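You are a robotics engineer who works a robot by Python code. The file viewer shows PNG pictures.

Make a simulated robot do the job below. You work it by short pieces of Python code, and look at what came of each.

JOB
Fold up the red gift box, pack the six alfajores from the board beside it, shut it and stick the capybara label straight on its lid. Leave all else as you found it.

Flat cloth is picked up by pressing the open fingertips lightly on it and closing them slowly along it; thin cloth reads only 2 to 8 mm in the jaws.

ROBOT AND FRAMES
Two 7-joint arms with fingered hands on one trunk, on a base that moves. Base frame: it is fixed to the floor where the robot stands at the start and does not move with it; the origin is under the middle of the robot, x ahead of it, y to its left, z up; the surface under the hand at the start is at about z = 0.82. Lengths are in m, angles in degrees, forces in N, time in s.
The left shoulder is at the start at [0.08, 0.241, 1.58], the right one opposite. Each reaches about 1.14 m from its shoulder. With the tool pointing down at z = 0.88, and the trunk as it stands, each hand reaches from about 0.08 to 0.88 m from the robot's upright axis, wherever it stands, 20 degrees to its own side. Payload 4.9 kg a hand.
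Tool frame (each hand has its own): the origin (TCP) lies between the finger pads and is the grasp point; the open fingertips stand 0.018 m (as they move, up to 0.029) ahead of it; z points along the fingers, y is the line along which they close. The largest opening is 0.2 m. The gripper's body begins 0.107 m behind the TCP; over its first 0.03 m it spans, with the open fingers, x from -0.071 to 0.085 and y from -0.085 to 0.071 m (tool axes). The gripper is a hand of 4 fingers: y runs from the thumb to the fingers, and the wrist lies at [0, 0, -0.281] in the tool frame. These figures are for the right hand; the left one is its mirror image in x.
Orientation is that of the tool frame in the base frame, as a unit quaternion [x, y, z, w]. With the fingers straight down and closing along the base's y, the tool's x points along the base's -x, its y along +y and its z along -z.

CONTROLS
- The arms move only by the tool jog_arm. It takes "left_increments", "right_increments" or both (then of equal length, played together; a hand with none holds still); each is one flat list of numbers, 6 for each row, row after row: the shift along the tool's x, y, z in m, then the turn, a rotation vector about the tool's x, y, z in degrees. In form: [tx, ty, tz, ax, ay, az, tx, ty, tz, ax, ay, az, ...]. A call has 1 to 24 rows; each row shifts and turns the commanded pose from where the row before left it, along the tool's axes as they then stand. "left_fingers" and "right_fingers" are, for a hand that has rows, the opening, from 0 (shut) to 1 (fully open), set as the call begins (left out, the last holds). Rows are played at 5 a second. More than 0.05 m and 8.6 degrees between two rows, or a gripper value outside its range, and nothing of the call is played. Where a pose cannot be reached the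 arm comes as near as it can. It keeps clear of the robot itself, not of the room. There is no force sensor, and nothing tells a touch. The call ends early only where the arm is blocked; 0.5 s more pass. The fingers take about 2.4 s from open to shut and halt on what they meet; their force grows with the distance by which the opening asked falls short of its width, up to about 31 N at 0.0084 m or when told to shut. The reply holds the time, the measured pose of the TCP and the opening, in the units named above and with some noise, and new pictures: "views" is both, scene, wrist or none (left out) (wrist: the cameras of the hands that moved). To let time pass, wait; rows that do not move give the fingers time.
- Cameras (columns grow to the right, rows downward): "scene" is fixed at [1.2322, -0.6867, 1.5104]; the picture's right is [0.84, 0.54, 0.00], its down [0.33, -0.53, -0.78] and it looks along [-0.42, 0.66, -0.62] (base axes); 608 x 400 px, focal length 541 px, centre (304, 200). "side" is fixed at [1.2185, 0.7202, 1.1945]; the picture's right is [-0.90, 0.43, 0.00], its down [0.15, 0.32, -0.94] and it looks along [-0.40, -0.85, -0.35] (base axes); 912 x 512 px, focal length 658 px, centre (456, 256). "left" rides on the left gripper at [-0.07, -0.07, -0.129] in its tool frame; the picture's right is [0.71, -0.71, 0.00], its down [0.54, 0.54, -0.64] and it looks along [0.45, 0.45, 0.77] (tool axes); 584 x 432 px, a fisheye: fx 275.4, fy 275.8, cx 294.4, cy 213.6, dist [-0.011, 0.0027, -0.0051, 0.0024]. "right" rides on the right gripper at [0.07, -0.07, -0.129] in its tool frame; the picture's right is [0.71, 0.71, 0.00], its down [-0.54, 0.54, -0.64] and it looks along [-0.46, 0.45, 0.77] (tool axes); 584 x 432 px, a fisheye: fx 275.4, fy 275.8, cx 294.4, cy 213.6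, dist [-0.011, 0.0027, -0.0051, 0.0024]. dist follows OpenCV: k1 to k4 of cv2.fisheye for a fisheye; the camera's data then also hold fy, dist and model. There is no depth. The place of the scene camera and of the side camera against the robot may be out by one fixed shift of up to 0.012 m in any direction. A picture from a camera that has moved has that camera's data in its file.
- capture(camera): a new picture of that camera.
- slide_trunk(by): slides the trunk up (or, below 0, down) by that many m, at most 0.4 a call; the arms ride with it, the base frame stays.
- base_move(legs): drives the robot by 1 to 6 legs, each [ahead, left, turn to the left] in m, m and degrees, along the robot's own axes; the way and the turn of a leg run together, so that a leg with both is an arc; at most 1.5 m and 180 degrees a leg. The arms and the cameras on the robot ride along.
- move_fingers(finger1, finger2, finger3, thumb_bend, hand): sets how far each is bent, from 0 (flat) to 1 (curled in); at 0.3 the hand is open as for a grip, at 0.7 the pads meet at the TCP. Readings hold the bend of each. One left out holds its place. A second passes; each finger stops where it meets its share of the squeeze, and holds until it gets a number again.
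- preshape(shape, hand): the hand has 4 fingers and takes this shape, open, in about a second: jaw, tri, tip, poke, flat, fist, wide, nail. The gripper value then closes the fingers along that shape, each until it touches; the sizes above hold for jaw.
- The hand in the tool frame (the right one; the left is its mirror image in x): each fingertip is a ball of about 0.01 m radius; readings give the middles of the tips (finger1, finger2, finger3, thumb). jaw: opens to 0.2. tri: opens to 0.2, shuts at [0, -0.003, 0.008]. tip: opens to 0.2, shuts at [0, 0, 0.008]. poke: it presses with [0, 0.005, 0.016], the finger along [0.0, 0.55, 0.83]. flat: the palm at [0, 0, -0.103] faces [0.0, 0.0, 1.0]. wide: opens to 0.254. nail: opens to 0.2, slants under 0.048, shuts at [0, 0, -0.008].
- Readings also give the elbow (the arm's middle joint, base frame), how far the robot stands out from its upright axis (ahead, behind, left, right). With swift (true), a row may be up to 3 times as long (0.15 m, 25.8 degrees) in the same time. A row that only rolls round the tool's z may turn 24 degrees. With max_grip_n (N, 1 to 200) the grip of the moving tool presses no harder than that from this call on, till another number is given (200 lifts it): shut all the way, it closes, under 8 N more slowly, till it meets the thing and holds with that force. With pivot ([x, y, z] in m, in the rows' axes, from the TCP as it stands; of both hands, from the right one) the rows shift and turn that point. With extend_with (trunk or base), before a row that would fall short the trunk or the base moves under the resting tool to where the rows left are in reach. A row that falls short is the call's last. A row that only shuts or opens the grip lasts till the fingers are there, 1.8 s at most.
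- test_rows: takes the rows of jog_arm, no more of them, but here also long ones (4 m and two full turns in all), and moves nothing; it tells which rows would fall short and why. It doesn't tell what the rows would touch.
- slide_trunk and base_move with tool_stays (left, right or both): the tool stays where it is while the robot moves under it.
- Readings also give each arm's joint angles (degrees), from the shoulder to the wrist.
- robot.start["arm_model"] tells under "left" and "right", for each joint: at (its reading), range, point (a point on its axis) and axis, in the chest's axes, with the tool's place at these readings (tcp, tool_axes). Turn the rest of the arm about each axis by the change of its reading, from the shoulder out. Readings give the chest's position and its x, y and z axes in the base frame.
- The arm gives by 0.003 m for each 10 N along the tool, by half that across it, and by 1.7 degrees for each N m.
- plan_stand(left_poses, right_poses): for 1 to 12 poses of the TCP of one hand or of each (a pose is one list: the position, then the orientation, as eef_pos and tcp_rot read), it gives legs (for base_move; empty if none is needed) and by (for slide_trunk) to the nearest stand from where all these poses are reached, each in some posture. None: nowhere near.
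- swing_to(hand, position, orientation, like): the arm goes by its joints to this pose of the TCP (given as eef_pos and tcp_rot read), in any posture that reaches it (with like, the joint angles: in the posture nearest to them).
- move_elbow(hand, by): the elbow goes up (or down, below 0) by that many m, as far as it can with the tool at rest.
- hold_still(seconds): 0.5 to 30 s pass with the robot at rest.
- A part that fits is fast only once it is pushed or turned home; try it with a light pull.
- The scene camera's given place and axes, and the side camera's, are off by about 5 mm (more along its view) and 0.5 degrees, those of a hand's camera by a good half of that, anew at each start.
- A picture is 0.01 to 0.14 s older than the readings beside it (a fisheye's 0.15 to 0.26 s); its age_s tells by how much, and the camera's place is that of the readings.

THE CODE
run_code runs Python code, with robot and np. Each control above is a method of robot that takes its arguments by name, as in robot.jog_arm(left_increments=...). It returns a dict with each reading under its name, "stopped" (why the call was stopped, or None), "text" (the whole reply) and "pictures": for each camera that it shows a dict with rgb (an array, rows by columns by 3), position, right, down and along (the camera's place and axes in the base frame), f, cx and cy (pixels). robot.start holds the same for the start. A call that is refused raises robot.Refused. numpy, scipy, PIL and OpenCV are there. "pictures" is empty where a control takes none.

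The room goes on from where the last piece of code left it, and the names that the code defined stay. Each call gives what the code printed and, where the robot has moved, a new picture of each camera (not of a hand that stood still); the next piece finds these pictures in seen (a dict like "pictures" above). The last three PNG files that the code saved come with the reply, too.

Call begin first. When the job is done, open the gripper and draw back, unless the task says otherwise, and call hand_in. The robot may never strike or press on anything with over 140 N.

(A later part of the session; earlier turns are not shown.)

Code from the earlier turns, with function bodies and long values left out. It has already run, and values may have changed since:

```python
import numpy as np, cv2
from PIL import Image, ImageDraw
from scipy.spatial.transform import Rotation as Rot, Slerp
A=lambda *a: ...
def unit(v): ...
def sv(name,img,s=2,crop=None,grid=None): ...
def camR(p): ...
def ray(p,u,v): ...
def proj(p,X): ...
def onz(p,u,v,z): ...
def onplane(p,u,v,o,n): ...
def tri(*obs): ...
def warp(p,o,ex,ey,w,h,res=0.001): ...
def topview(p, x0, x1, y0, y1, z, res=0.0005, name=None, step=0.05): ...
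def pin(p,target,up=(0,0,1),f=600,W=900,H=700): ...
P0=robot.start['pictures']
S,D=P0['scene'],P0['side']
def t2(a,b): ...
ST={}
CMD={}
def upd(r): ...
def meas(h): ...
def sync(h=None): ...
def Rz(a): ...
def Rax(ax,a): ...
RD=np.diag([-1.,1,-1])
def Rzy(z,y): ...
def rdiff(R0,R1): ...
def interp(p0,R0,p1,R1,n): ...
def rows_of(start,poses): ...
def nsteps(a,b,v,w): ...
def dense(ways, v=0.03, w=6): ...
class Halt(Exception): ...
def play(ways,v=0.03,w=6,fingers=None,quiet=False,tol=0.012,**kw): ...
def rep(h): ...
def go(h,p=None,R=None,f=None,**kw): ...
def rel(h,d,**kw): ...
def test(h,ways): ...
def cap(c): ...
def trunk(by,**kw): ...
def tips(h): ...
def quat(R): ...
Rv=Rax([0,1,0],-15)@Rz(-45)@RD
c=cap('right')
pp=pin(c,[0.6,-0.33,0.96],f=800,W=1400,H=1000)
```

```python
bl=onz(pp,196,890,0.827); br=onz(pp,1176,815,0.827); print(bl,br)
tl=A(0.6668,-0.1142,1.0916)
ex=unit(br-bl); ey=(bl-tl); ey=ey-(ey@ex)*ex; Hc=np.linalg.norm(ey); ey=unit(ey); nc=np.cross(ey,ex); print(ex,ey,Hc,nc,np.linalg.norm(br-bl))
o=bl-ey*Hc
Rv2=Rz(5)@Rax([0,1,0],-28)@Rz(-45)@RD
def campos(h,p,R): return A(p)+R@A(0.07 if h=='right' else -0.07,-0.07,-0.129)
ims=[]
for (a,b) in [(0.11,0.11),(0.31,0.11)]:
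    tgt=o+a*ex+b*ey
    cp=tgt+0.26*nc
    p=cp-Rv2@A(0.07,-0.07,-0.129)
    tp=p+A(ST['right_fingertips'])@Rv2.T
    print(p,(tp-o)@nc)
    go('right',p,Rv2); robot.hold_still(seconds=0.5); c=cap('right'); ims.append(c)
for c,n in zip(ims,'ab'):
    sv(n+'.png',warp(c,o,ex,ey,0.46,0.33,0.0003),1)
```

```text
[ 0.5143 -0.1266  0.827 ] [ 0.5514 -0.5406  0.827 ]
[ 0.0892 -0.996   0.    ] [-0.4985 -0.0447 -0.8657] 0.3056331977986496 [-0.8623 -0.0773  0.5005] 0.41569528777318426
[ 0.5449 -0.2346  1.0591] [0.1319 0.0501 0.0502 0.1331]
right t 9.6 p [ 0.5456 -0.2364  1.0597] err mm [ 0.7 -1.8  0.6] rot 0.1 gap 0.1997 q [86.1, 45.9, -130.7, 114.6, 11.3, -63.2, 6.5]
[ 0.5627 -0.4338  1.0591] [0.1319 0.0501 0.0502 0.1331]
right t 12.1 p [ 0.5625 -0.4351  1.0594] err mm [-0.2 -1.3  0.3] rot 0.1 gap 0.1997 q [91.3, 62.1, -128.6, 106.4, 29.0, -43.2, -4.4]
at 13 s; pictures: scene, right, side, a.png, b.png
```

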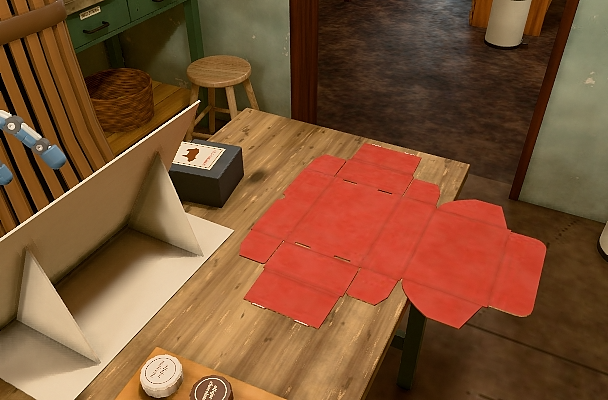

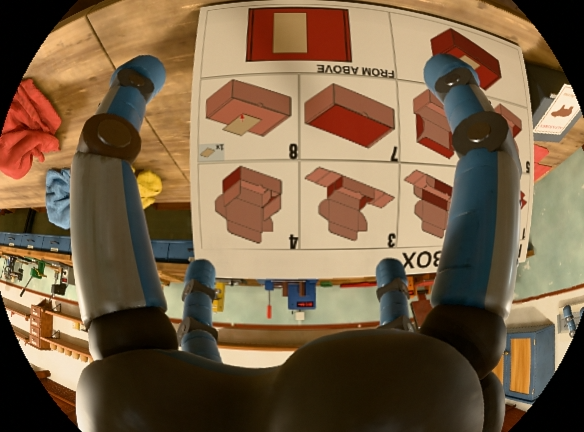

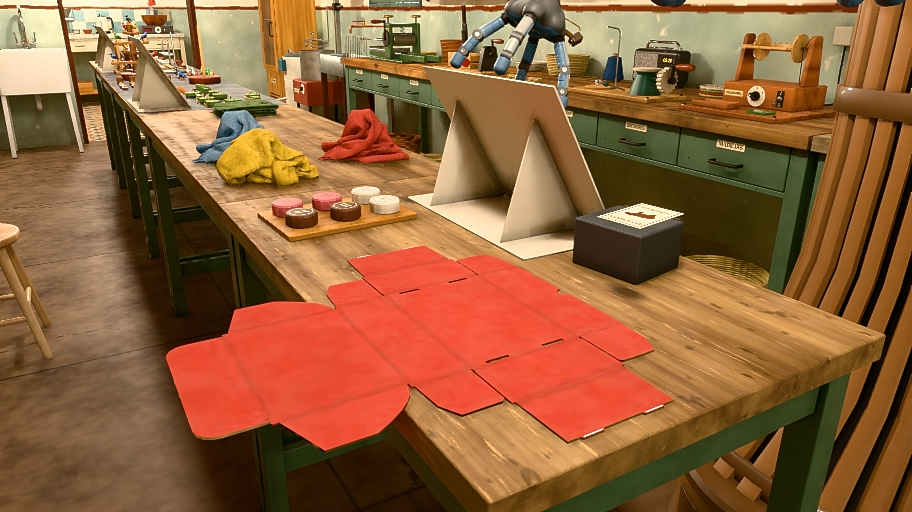

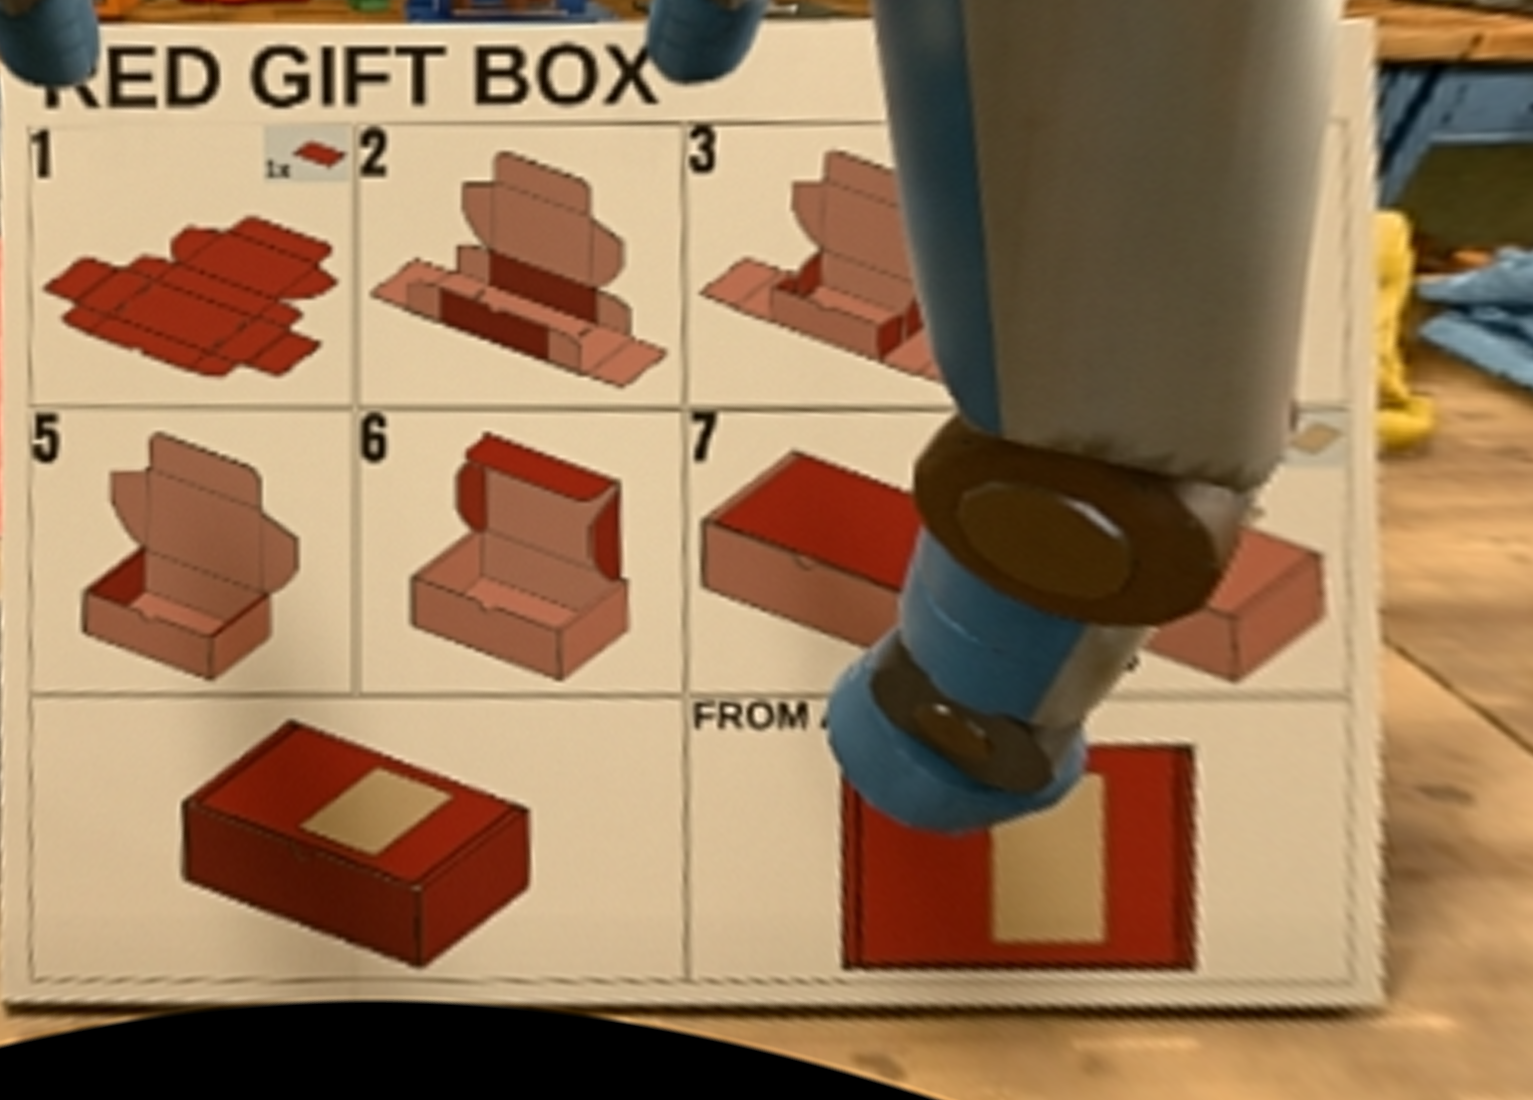

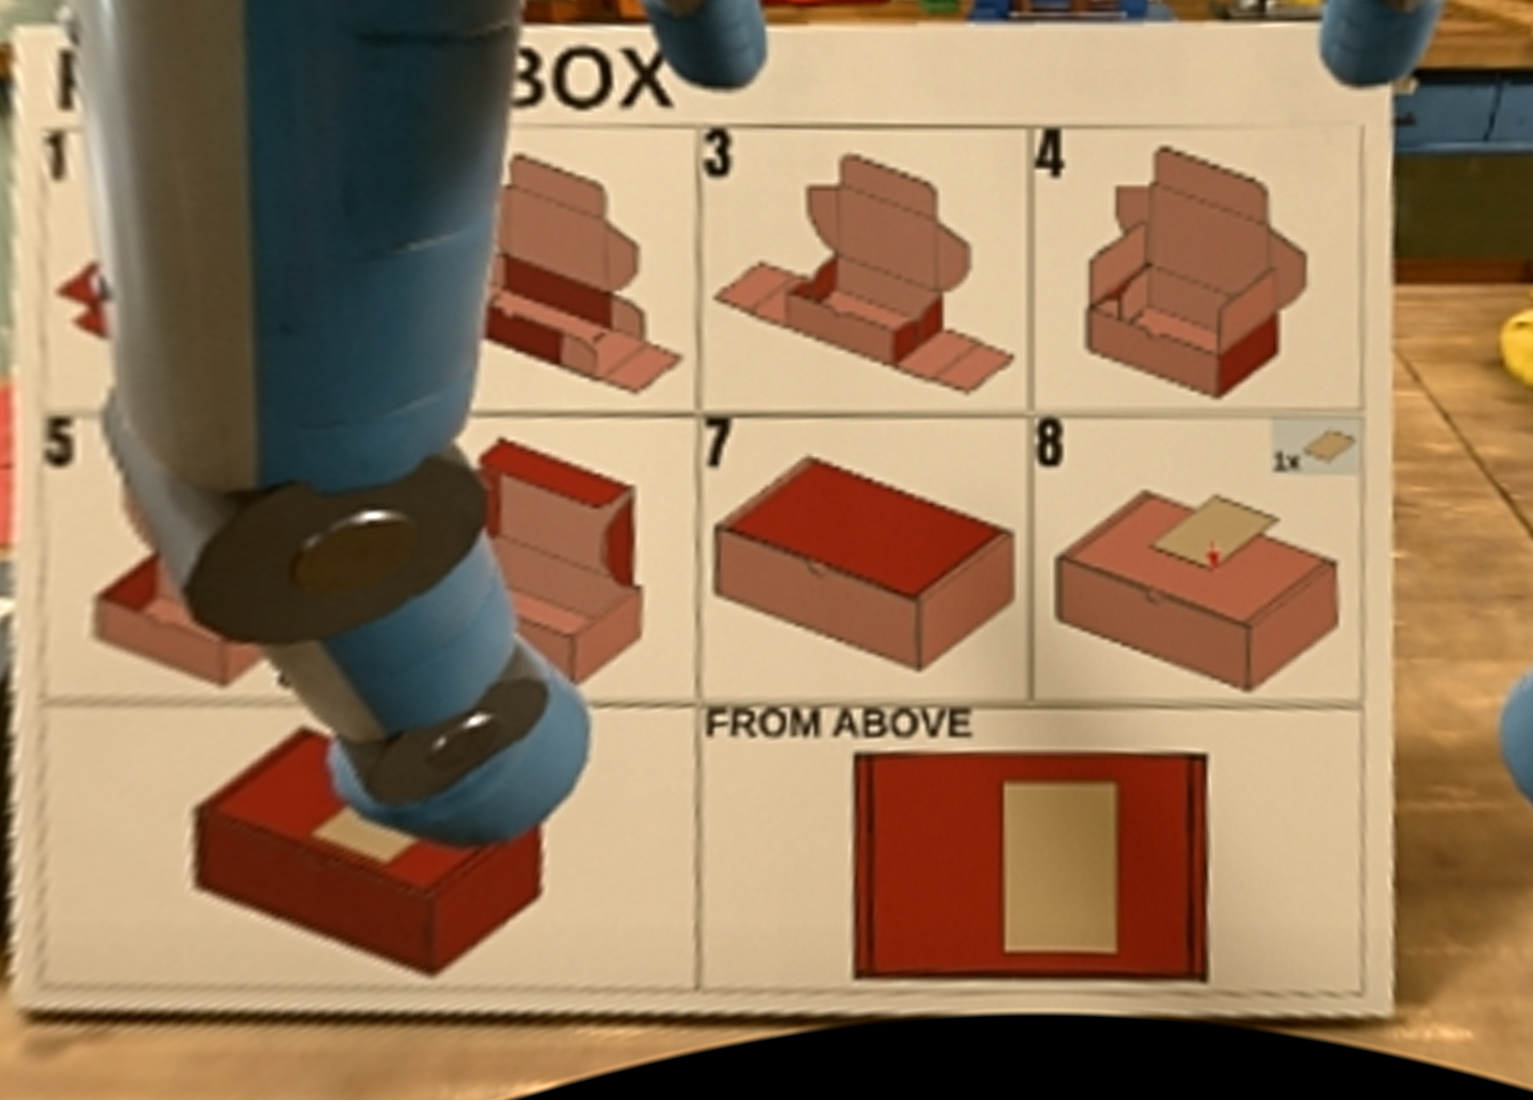

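```python
play({'right':[([0.5,-0.40,1.2],Rv),([0.62,-0.25,1.27],Rz(-20)@RD)]})
go('left',[0.72,0.30,1.08],RD) if False else None
r=upd(robot.base_move(legs=[[0,0,0]])) if False else None
ims=[]
for s in ['tri','tip','poke','flat','fist','wide','nail','jaw']:
    r=upd(robot.preshape(shape=s,hand='right'))
    robot.hold_still(seconds=0.6)
    r=upd(robot.capture(camera='right'))
    print(s,ST['right_bend'],ST['right_fingertips'],ST['right_finger_gap'])
    ims.append(r['pictures']['right']['rgb'])
sv('a.png',np.vstack([np.hstack(ims[0:3]),np.hstack(ims[3:6]),np.hstack(ims[6:8]+[ims[0]*0])]),1)
```

```text
right t 15.7 p [ 0.6181 -0.2471  1.2705] err mm [-1.9  2.9  0.5] rot 0.1 gap 0.1997 q [54.5, 77.8, -103.7, 110.4, 73.2, -81.7, -11.4]
tri [0.3, 0.3, 0.3, 0.3] [[0.1086, -0.0006, 0.0082], [-0.0003, 0.109, 0.0082], [-0.1093, -0.0001, 0.0085], [-0.0001, -0.1107, 0.0078]] 0.1997
tip [0.0, 0.3, 0.0, 0.3] [[0.1418, 0.0, -0.0098], [-0.0003, 0.109, 0.0082], [-0.1419, 0.0001, -0.0105], [-0.0001, -0.1107, 0.0078]] 0.1997
poke [0.76, 0.75, 0.75, 0.8] [[0.0318, -0.0002, -0.0371], [0.0001, 0.0317, -0.0357], [-0.0315, -0.0002, -0.0348], [0.0003, 0.0062, 0.0057]] 0.0001
flat [0.57, 0.56, 0.57, 0.79] [[0.0328, 0.005, 0.0188], [-0.0008, 0.0352, 0.0189], [-0.0335, 0.0035, 0.0189], [-0.0004, 0.0265, -0.0096]] 0.1955
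fist [0.75, 0.76, 0.76, 0.98] [[0.0086, -0.0072, -0.0069], [-0.0013, 0.0021, -0.0036], [-0.0043, -0.0092, -0.0079], [-0.0003, 0.0028, -0.0231]] 0.0
wide [0.27, 0.28, 0.29, 0.0] [[0.1145, -0.0025, 0.0041], [0.0002, 0.1131, 0.0046], [-0.1122, -0.0018, 0.006], [-0.0002, -0.1311, -0.0089]] 0.2329
nail [0.0, 0.3, 0.0, 0.3] [[0.1429, 0.0004, -0.0114], [0.0002, 0.1104, 0.0082], [-0.1455, -0.0001, -0.0129], [0.0003, -0.1083, 0.0072]] 0.2002
jaw [0.3, 0.3, 0.29, 0.3] [[0.1084, -0.0001, 0.0077], [0.0002, 0.1104, 0.0082], [-0.1107, -0.0007, 0.0078], [0.0007, -0.1099, 0.0086]] 0.2002
at 29 s; pictures: scene, right, side, a.png
```

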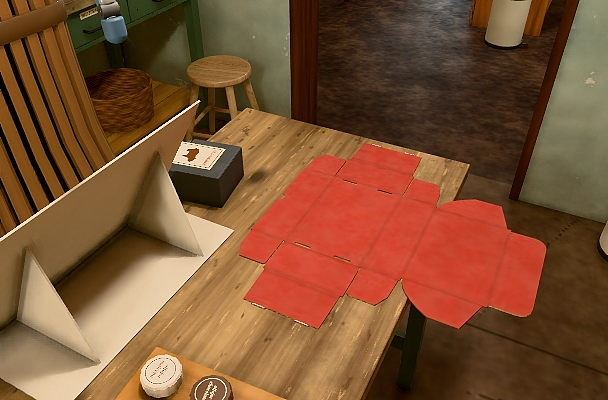

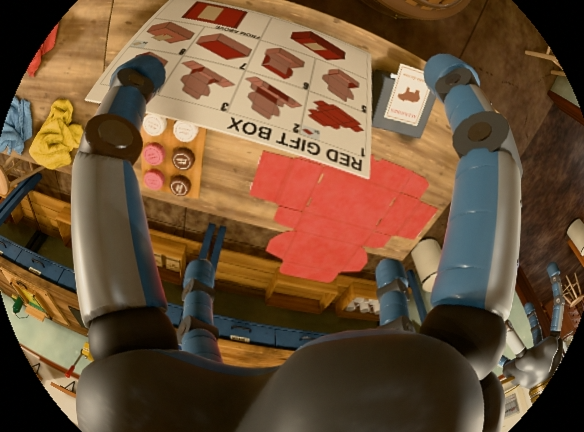

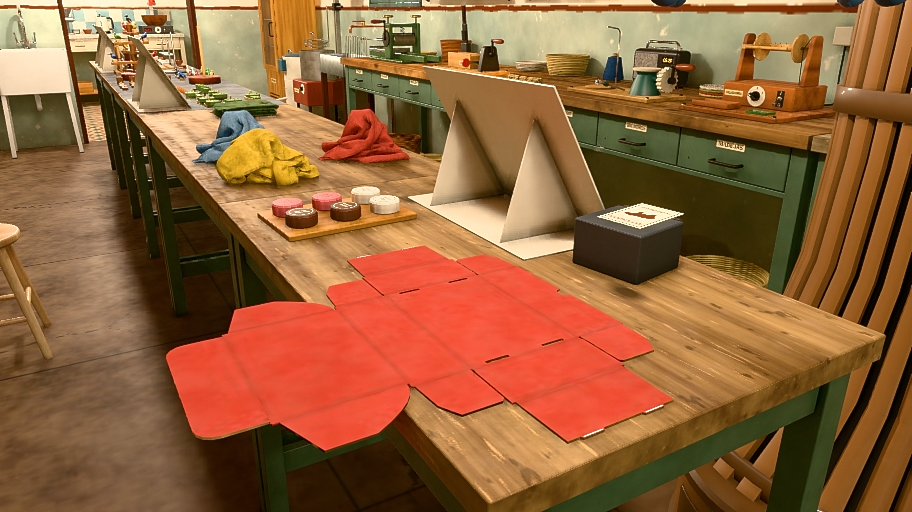

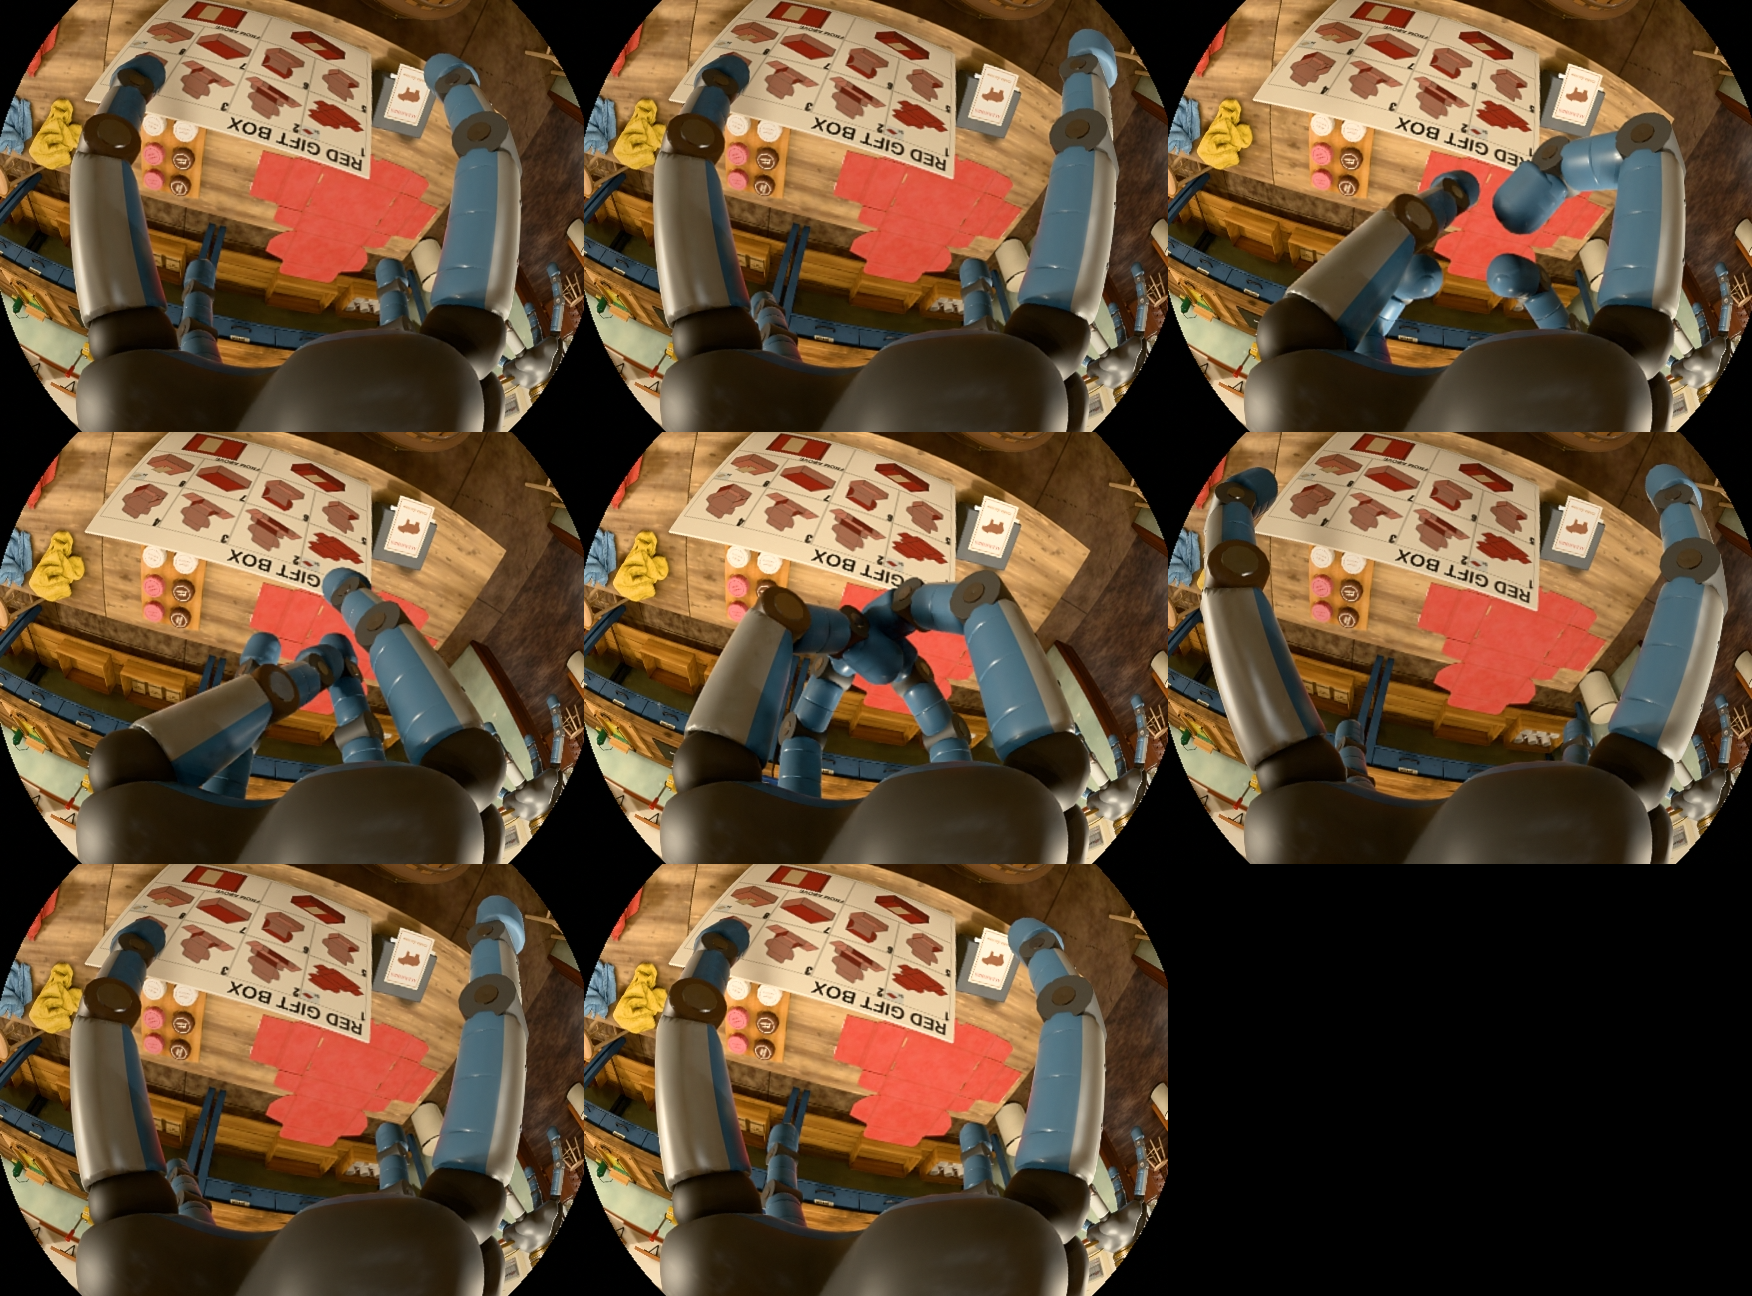

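```python
def still(s=0.5): return upd(robot.hold_still(seconds=s))
def shape(h,s,wait=1.0):
    upd(robot.preshape(shape=s,hand=h)); 
    if wait: still(wait)
def fing(h,f1=None,f2=None,f3=None,th=None,wait=0.5):
    kw={k:v for k,v in dict(finger1=f1,finger2=f2,finger3=f3,thumb_bend=th).items() if v is not None}
    r=upd(robot.move_fingers(hand=h,**kw))
    if wait: still(wait)
    return r
def grip(h,f,n=2,**kw):
    return upd(robot.jog_arm(**{h+'_increments':[0.]*6*n,h+'_fingers':f},**kw))
for i in range(4):
    upd(robot.jog_arm(right_increments=[0.]*6)); rep('right')
FB=[]
for b in [0,0.1,0.2,0.3,0.4,0.5,0.6,0.7,0.8,0.9,1.0]:
    fing('right',f2=b,f1=0.2,f3=0.2,th=0.2,wait=1.0)
    FB.append((b,ST['right_fingertips'][1])); print(b,ST['right_bend'],ST['right_fingertips'][1])
fing('right',f2=0.2,wait=2)
for b in [0,0.15,0.3,0.5,0.7,0.85,1.0]:
    fing('right',th=b,wait=1.0)
    print(b,ST['right_bend'],ST['right_fingertips'][3])
shape('right','nail',2)
ims=[]
for f in [1,0.6,0.4,0.3,0.24,0.2,0.15,0.1,0.05,0]:
    grip('right',f,6); still(0.5)
    print(f,ST['right_finger_gap'],ST['right_bend'],ST['right_fingertips'][1],ST['right_fingertips'][3])
    if f in (0.3,0.24,0.1,0): ims.append(cap('right')['rgb'][100:340,130:460])
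sv('a.png',np.vstack([np.hstack(ims[0:2]),np.hstack(ims[2:4])]),2.4)
```

```text
right t 28.9 p [ 0.6198 -0.2466  1.2701] err mm [-0.2  3.4  0.1] rot 0.2 gap 0.2001 q [54.5, 77.7, -103.7, 110.4, 73.2, -81.6, -11.5]
right t 29.2 p [ 0.6199 -0.2466  1.2701] err mm [-0.1  3.4  0.1] rot 0.2 gap 0.2001 q [54.5, 77.7, -103.7, 110.3, 73.2, -81.6, -11.5]
right t 29.5 p [ 0.6199 -0.2466  1.2701] err mm [-0.1  3.4  0.1] rot 0.2 gap 0.2001 q [54.5, 77.7, -103.7, 110.3, 73.2, -81.6, -11.5]
right t 29.8 p [ 0.6199 -0.2466  1.2701] err mm [-0.1  3.4  0.1] rot 0.2 gap 0.2001 q [54.5, 77.7, -103.7, 110.3, 73.2, -81.6, -11.5]
0 [0.2, 0.1, 0.2, 0.0] [0.0001, 0.1388, -0.0094]
0.1 [0.2, 0.1, 0.2, 0.0] [0.0001, 0.1388, -0.0094]
0.2 [0.2, 0.2, 0.2, 0.0] [0.0001, 0.1252, -0.0003]
0.3 [0.2, 0.3, 0.2, 0.0] [0.0004, 0.1099, 0.0076]
0.4 [0.2, 0.4, 0.2, 0.21] [0.0002, 0.0851, 0.0081]
0.5 [0.2, 0.5, 0.2, 0.19] [-0.0003, 0.0602, 0.008]
0.6 [0.2, 0.6, 0.2, 0.2] [-0.0004, 0.035, 0.0076]
0.7 [0.2, 0.7, 0.2, 0.2] [0.0001, 0.0092, 0.0082]
0.8 [0.2, 0.8, 0.2, 0.2] [0.0002, -0.0101, -0.0098]
0.9 [0.2, 0.9, 0.2, 0.19] [-0.0002, -0.0222, -0.0337]
1.0 [0.2, 1.0, 0.2, 0.0] [0.0005, -0.0257, -0.057]
0 [0.2, 0.2, 0.2, 0.0] [-0.0007, -0.141, -0.0124]
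0.15 [0.2, 0.2, 0.2, 0.0] [0.0003, -0.1325, -0.0054]
0.3 [0.2, 0.2, 0.2, 0.02] [0.0001, -0.1099, 0.0082]
0.5 [0.2, 0.2, 0.2, 0.31] [0.0011, -0.0814, 0.013]
0.7 [0.2, 0.2, 0.2, 0.7] [-0.0008, -0.0107, 0.0086]
0.85 [0.2, 0.2, 0.2, 0.85] [0.0, 0.0182, -0.014]
1.0 [0.2, 0.2, 0.2, 1.0] [-0.0002, 0.0339, -0.051]
1 0.1992 [0.0, 0.3, 0.0, 0.3] [-0.0002, 0.1094, 0.0082] [-0.0003, -0.1102, 0.008]
0.6 0.12 [0.0, 0.46, 0.0, 0.46] [0.0005, 0.0698, 0.0075] [0.0001, -0.0696, 0.0082]
0.4 0.0798 [0.0, 0.54, 0.0, 0.54] [-0.0002, 0.0497, 0.0085] [-0.0004, -0.0503, 0.0079]
0.3 0.0592 [0.0, 0.6, 0.0, 0.53] [0.0, 0.0399, -0.0003] [-0.0005, -0.0397, 0.0001]
0.24 0.0482 [0.0, 0.65, 0.0, 0.55] [-0.0005, 0.0344, -0.0078] [0.0, -0.0348, -0.008]
0.2 0.0399 [0.0, 0.67, 0.0, 0.57] [0.0001, 0.0296, -0.0076] [0.0003, -0.0302, -0.0081]
0.15 0.0299 [0.0, 0.7, 0.0, 0.59] [0.0, 0.0241, -0.0074] [-0.0001, -0.0238, -0.0084]
0.1 0.0195 [0.0, 0.72, 0.0, 0.61] [0.0002, 0.0202, -0.0069] [0.0004, -0.0192, -0.008]
0.05 0.0098 [0.0, 0.73, 0.0, 0.63] [0.0004, 0.0142, -0.0087] [0.0004, -0.0134, -0.0084]
0 0.0 [0.26, 0.76, 0.19, 0.88] [-0.0003, 0.0069, -0.0096] [-0.0002, -0.0056, -0.0094]
at 99 s; pictures: scene, right, side, a.png
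```

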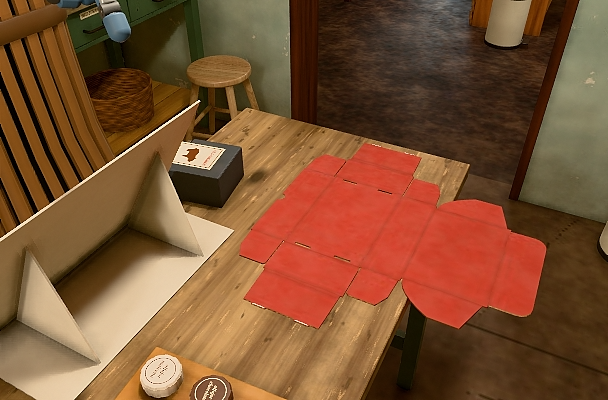

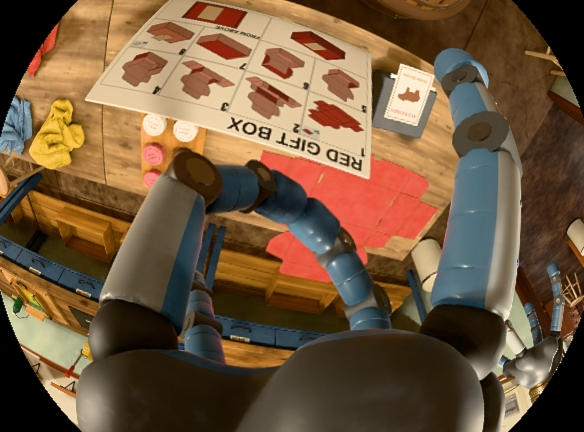

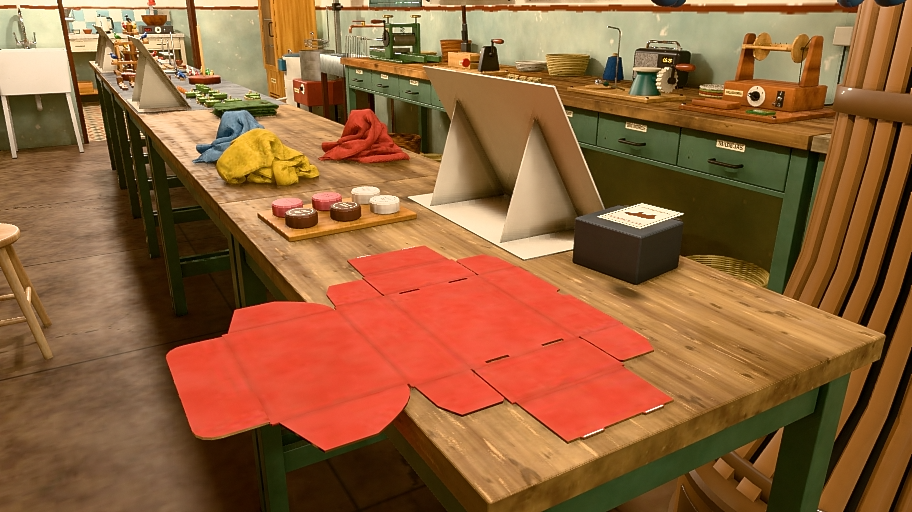

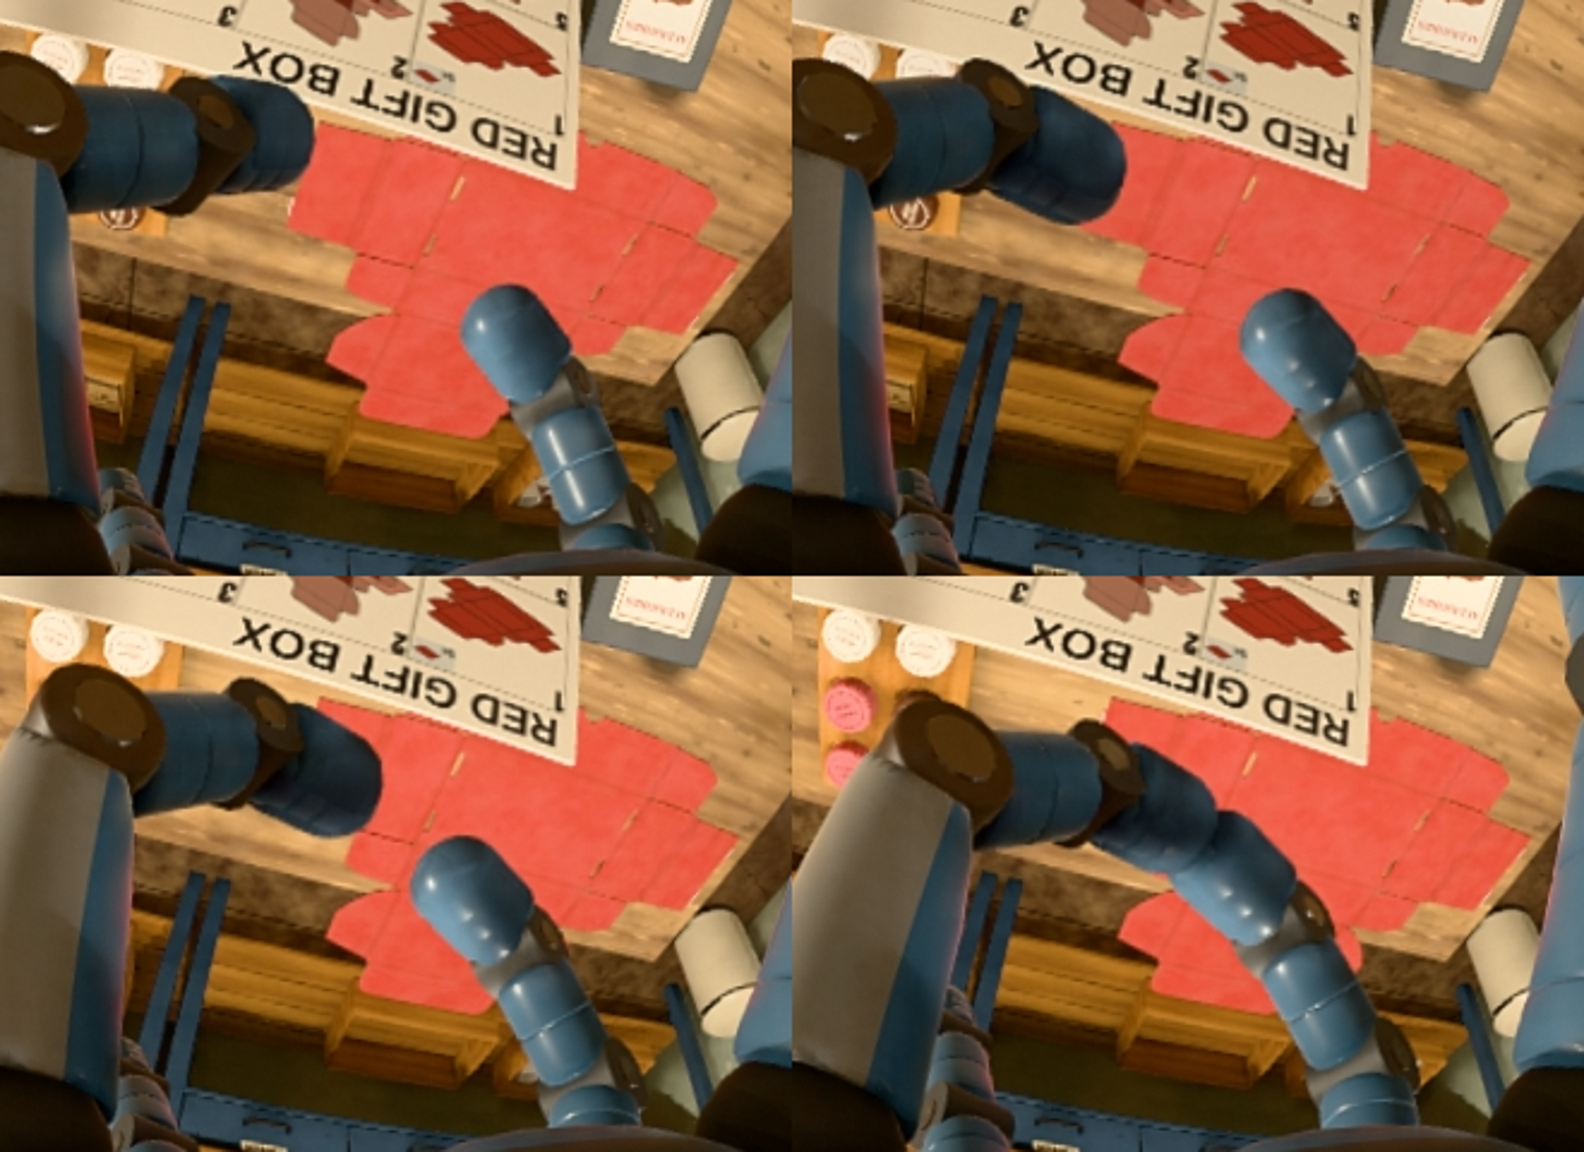

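```python
grip('right',1,8); shape('right','jaw')
sync()
Rl=Rz(20)@Rax([1,0,0],-20)@Rz(60)@RD
test('left',[([0.6,0.45,1.2],Rz(30)@RD),([0.45,0.55,1.05],Rl)])
print(Rl@A(.45,.45,.77))
```

```text
every row is in reach
left fingertips at the last pose, as now bent (base frame): [[0.471, 0.652, 1.01], [0.343, 0.565, 1.024], [0.428, 0.447, 1.076], [0.557, 0.533, 1.062]]
[-0.4346 -0.6032 -0.6672]
at 103 s; pictures: scene, right, side
```

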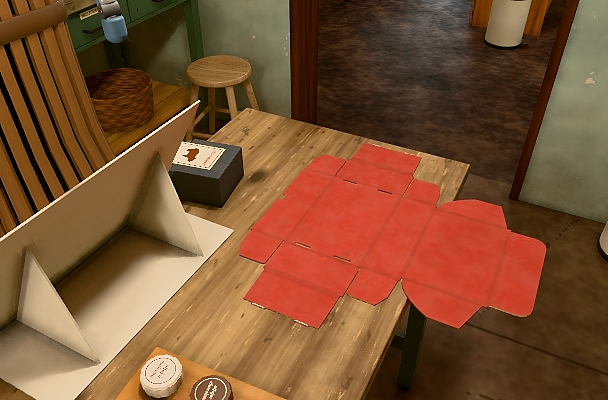

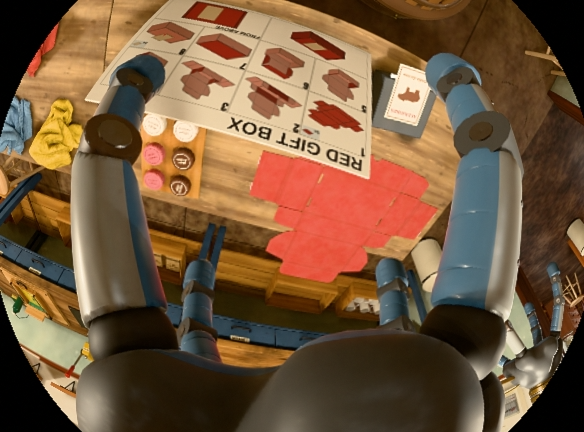

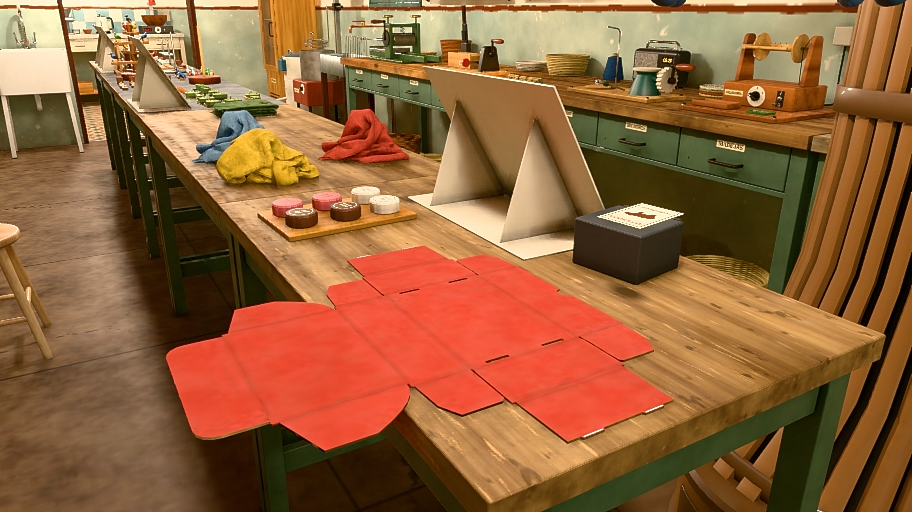

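```python
play({'left':[([0.6,0.45,1.2],Rz(30)@RD),([0.35,0.55,1.05],Rl)]})
still(); c=cap('left'); cb=c
pp=pin(c,[0.25,0,0.6],f=600,W=1200,H=1100)
im=Image.fromarray(pp['rgb']); d=ImageDraw.Draw(im)
for x in [0,0.1,0.2,0.3,0.4]:
    pts=[tuple(proj(pp,[x,0,z])) for z in np.arange(0,1.3,0.1)]
    d.line(pts,fill=(0,255,255)); d.text(pts[8],'%.1f'%x,fill=(255,255,0))
for z in [0,0.4,0.82]:
    d.line([tuple(proj(pp,[x,0,z])) for x in (0,0.5)],fill=(0,255,0))
im.save('a.png')
```

```text
left t 107.6 p [0.3485 0.5518 1.0503] err mm [-1.5  1.8  0.3] rot 0.3 gap 0.2 q [-17.2, 20.6, 96.6, 98.9, -10.1, -113.7, 90.6]
at 108 s; pictures: scene, left, side, a.png
```

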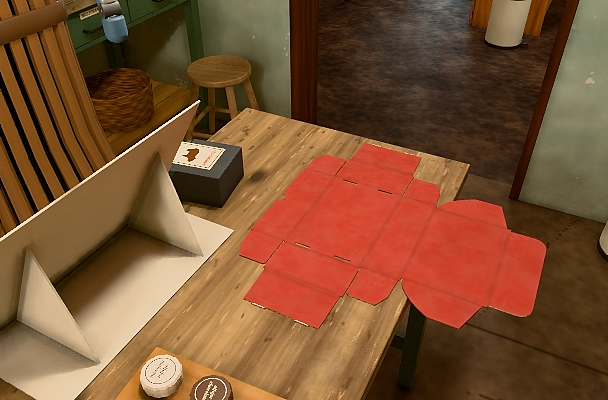

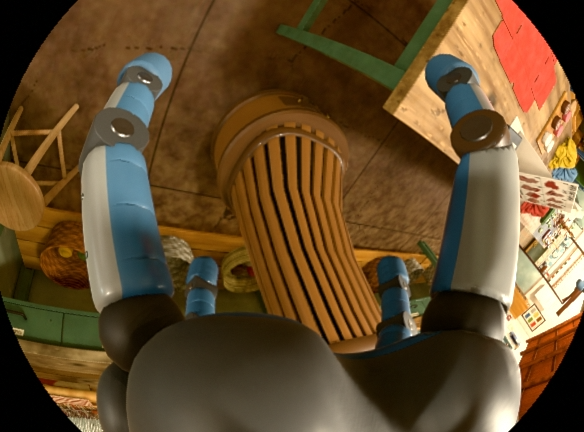

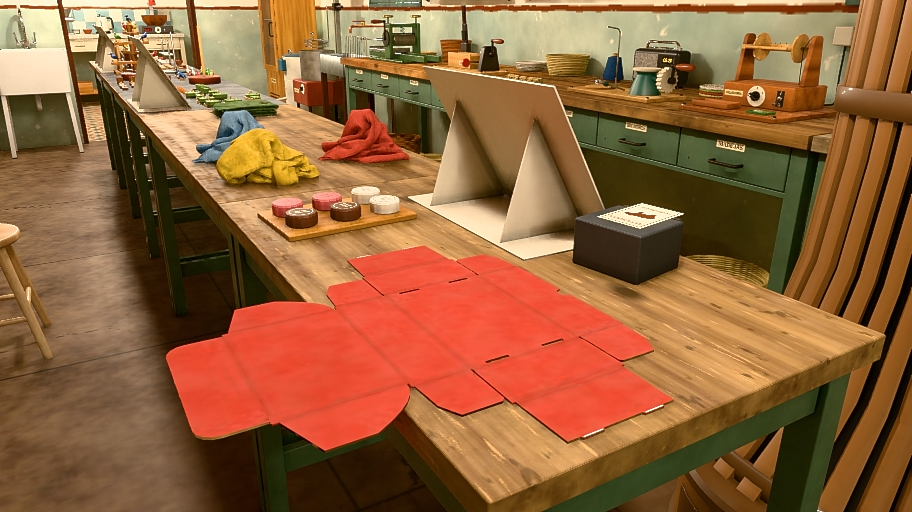

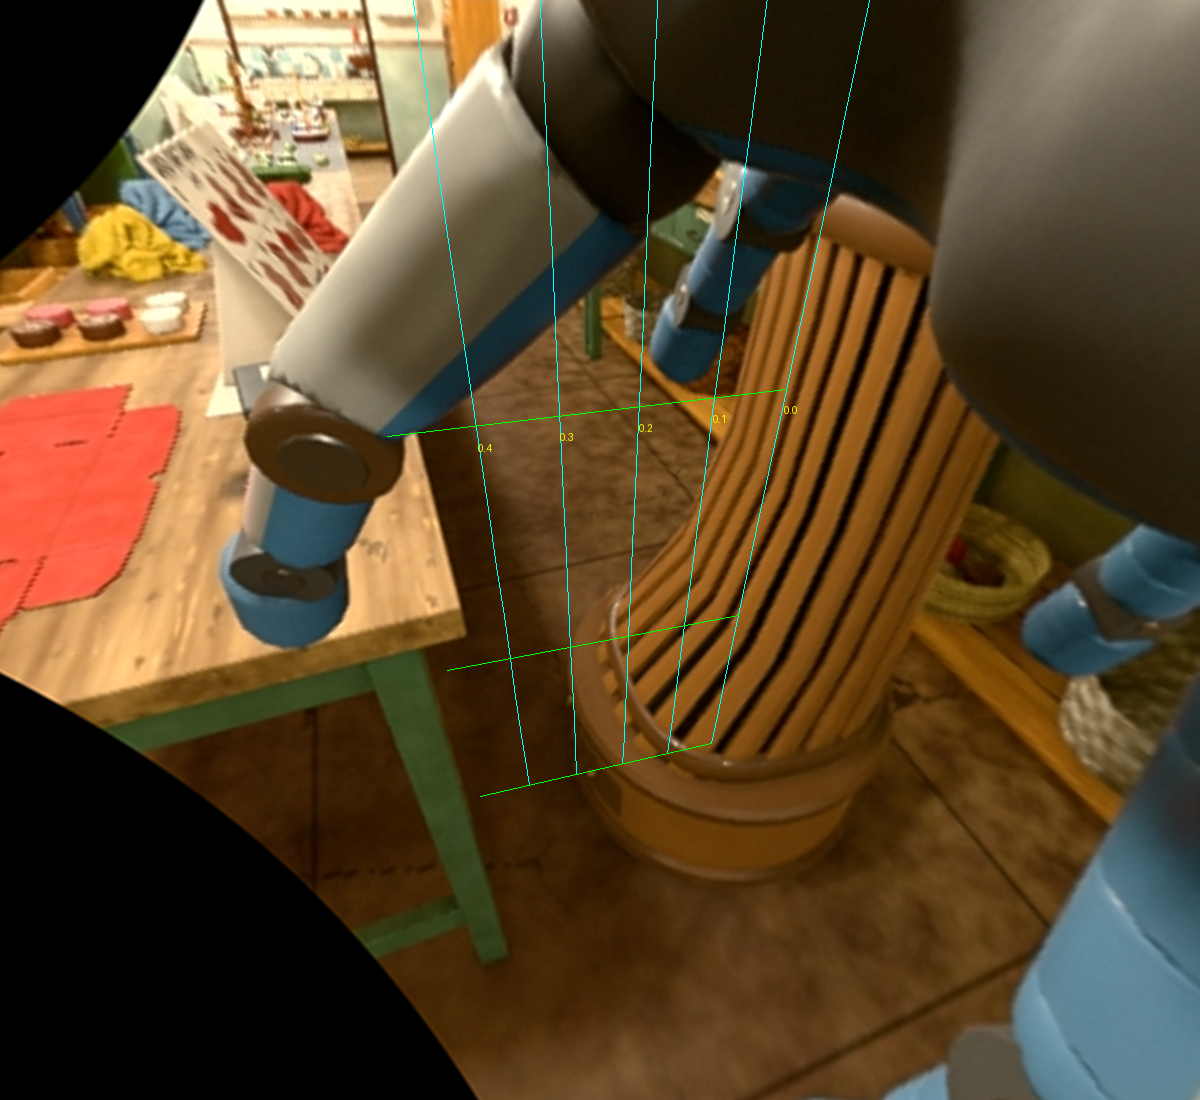

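```python
print('leg foot',onz(pp,485,966,0),onz(pp,506,958,0))
play({'left':[([0.5,0.45,1.25],Rz(30)@RD)]})
r=upd(robot.base_move(legs=[[0.2,-0.035,5.5]])); print(r['text']); sync()
```

```text
leg foot [0.5202 0.2951 0.    ] [0.4852 0.2922 0.    ]
left t 110.5 p [0.4977 0.4519 1.2526] err mm [-2.3  1.9  2.6] rot 0.1 gap 0.2 q [-37.5, 48.1, 91.9, 120.0, -51.3, -108.3, 43.1]
time: 112.8
left_eef_pos: [0.6576, 0.4732, 1.2517]
left_tcp_rot: [-0.306, 0.952, -0.002, 0.001]
left_finger_gap: 0.2
left_shape: jaw
left_bend: [0.3, 0.3, 0.3, 0.3]
left_fingertips: [[-0.1091, -0.0004, 0.0076], [0.0, 0.1098, 0.0081], [0.1104, 0.0001, 0.0073], [0.0004, -0.1104, 0.0076]]
left_joint angles: [-37.7, 48.0, 92.0, 120.2, -51.2, -108.5, 43.1]
left_elbow: [0.5685, 0.0816, 1.4317]
right_eef_pos: [0.8489, -0.2089, 1.2712]
right_tcp_rot: [0.125, 0.992, 0.0, 0.002]
right_finger_gap: 0.1996
right_shape: jaw
right_bend: [0.3, 0.3, 0.3, 0.3]
right_fingertips: [[0.11, 0.0003, 0.0074], [-0.0004, 0.1079, 0.0081], [-0.1096, 0.0, 0.0089], [-0.0002, -0.1092, 0.0083]]
right_joint angles: [54.6, 77.7, -103.8, 110.3, 73.1, -81.6, -11.5]
right_elbow: [0.6313, -0.5568, 1.6251]
trunk travel left (down, up): [-0.748, 0.092]
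robot x, y, heading: [0.2055, -0.0258, 5.5]
stands out: [0.734, 0.3, 0.561, 0.651]
chest position: [0.2136, -0.0261, 1.7303]
chest axes: [[0.995, 0.0995, -0.0027], [-0.0994, 0.995, 0.0008], [0.0028, -0.0005, 1.0]]
at 113 s; pictures: scene, right, left, side
```

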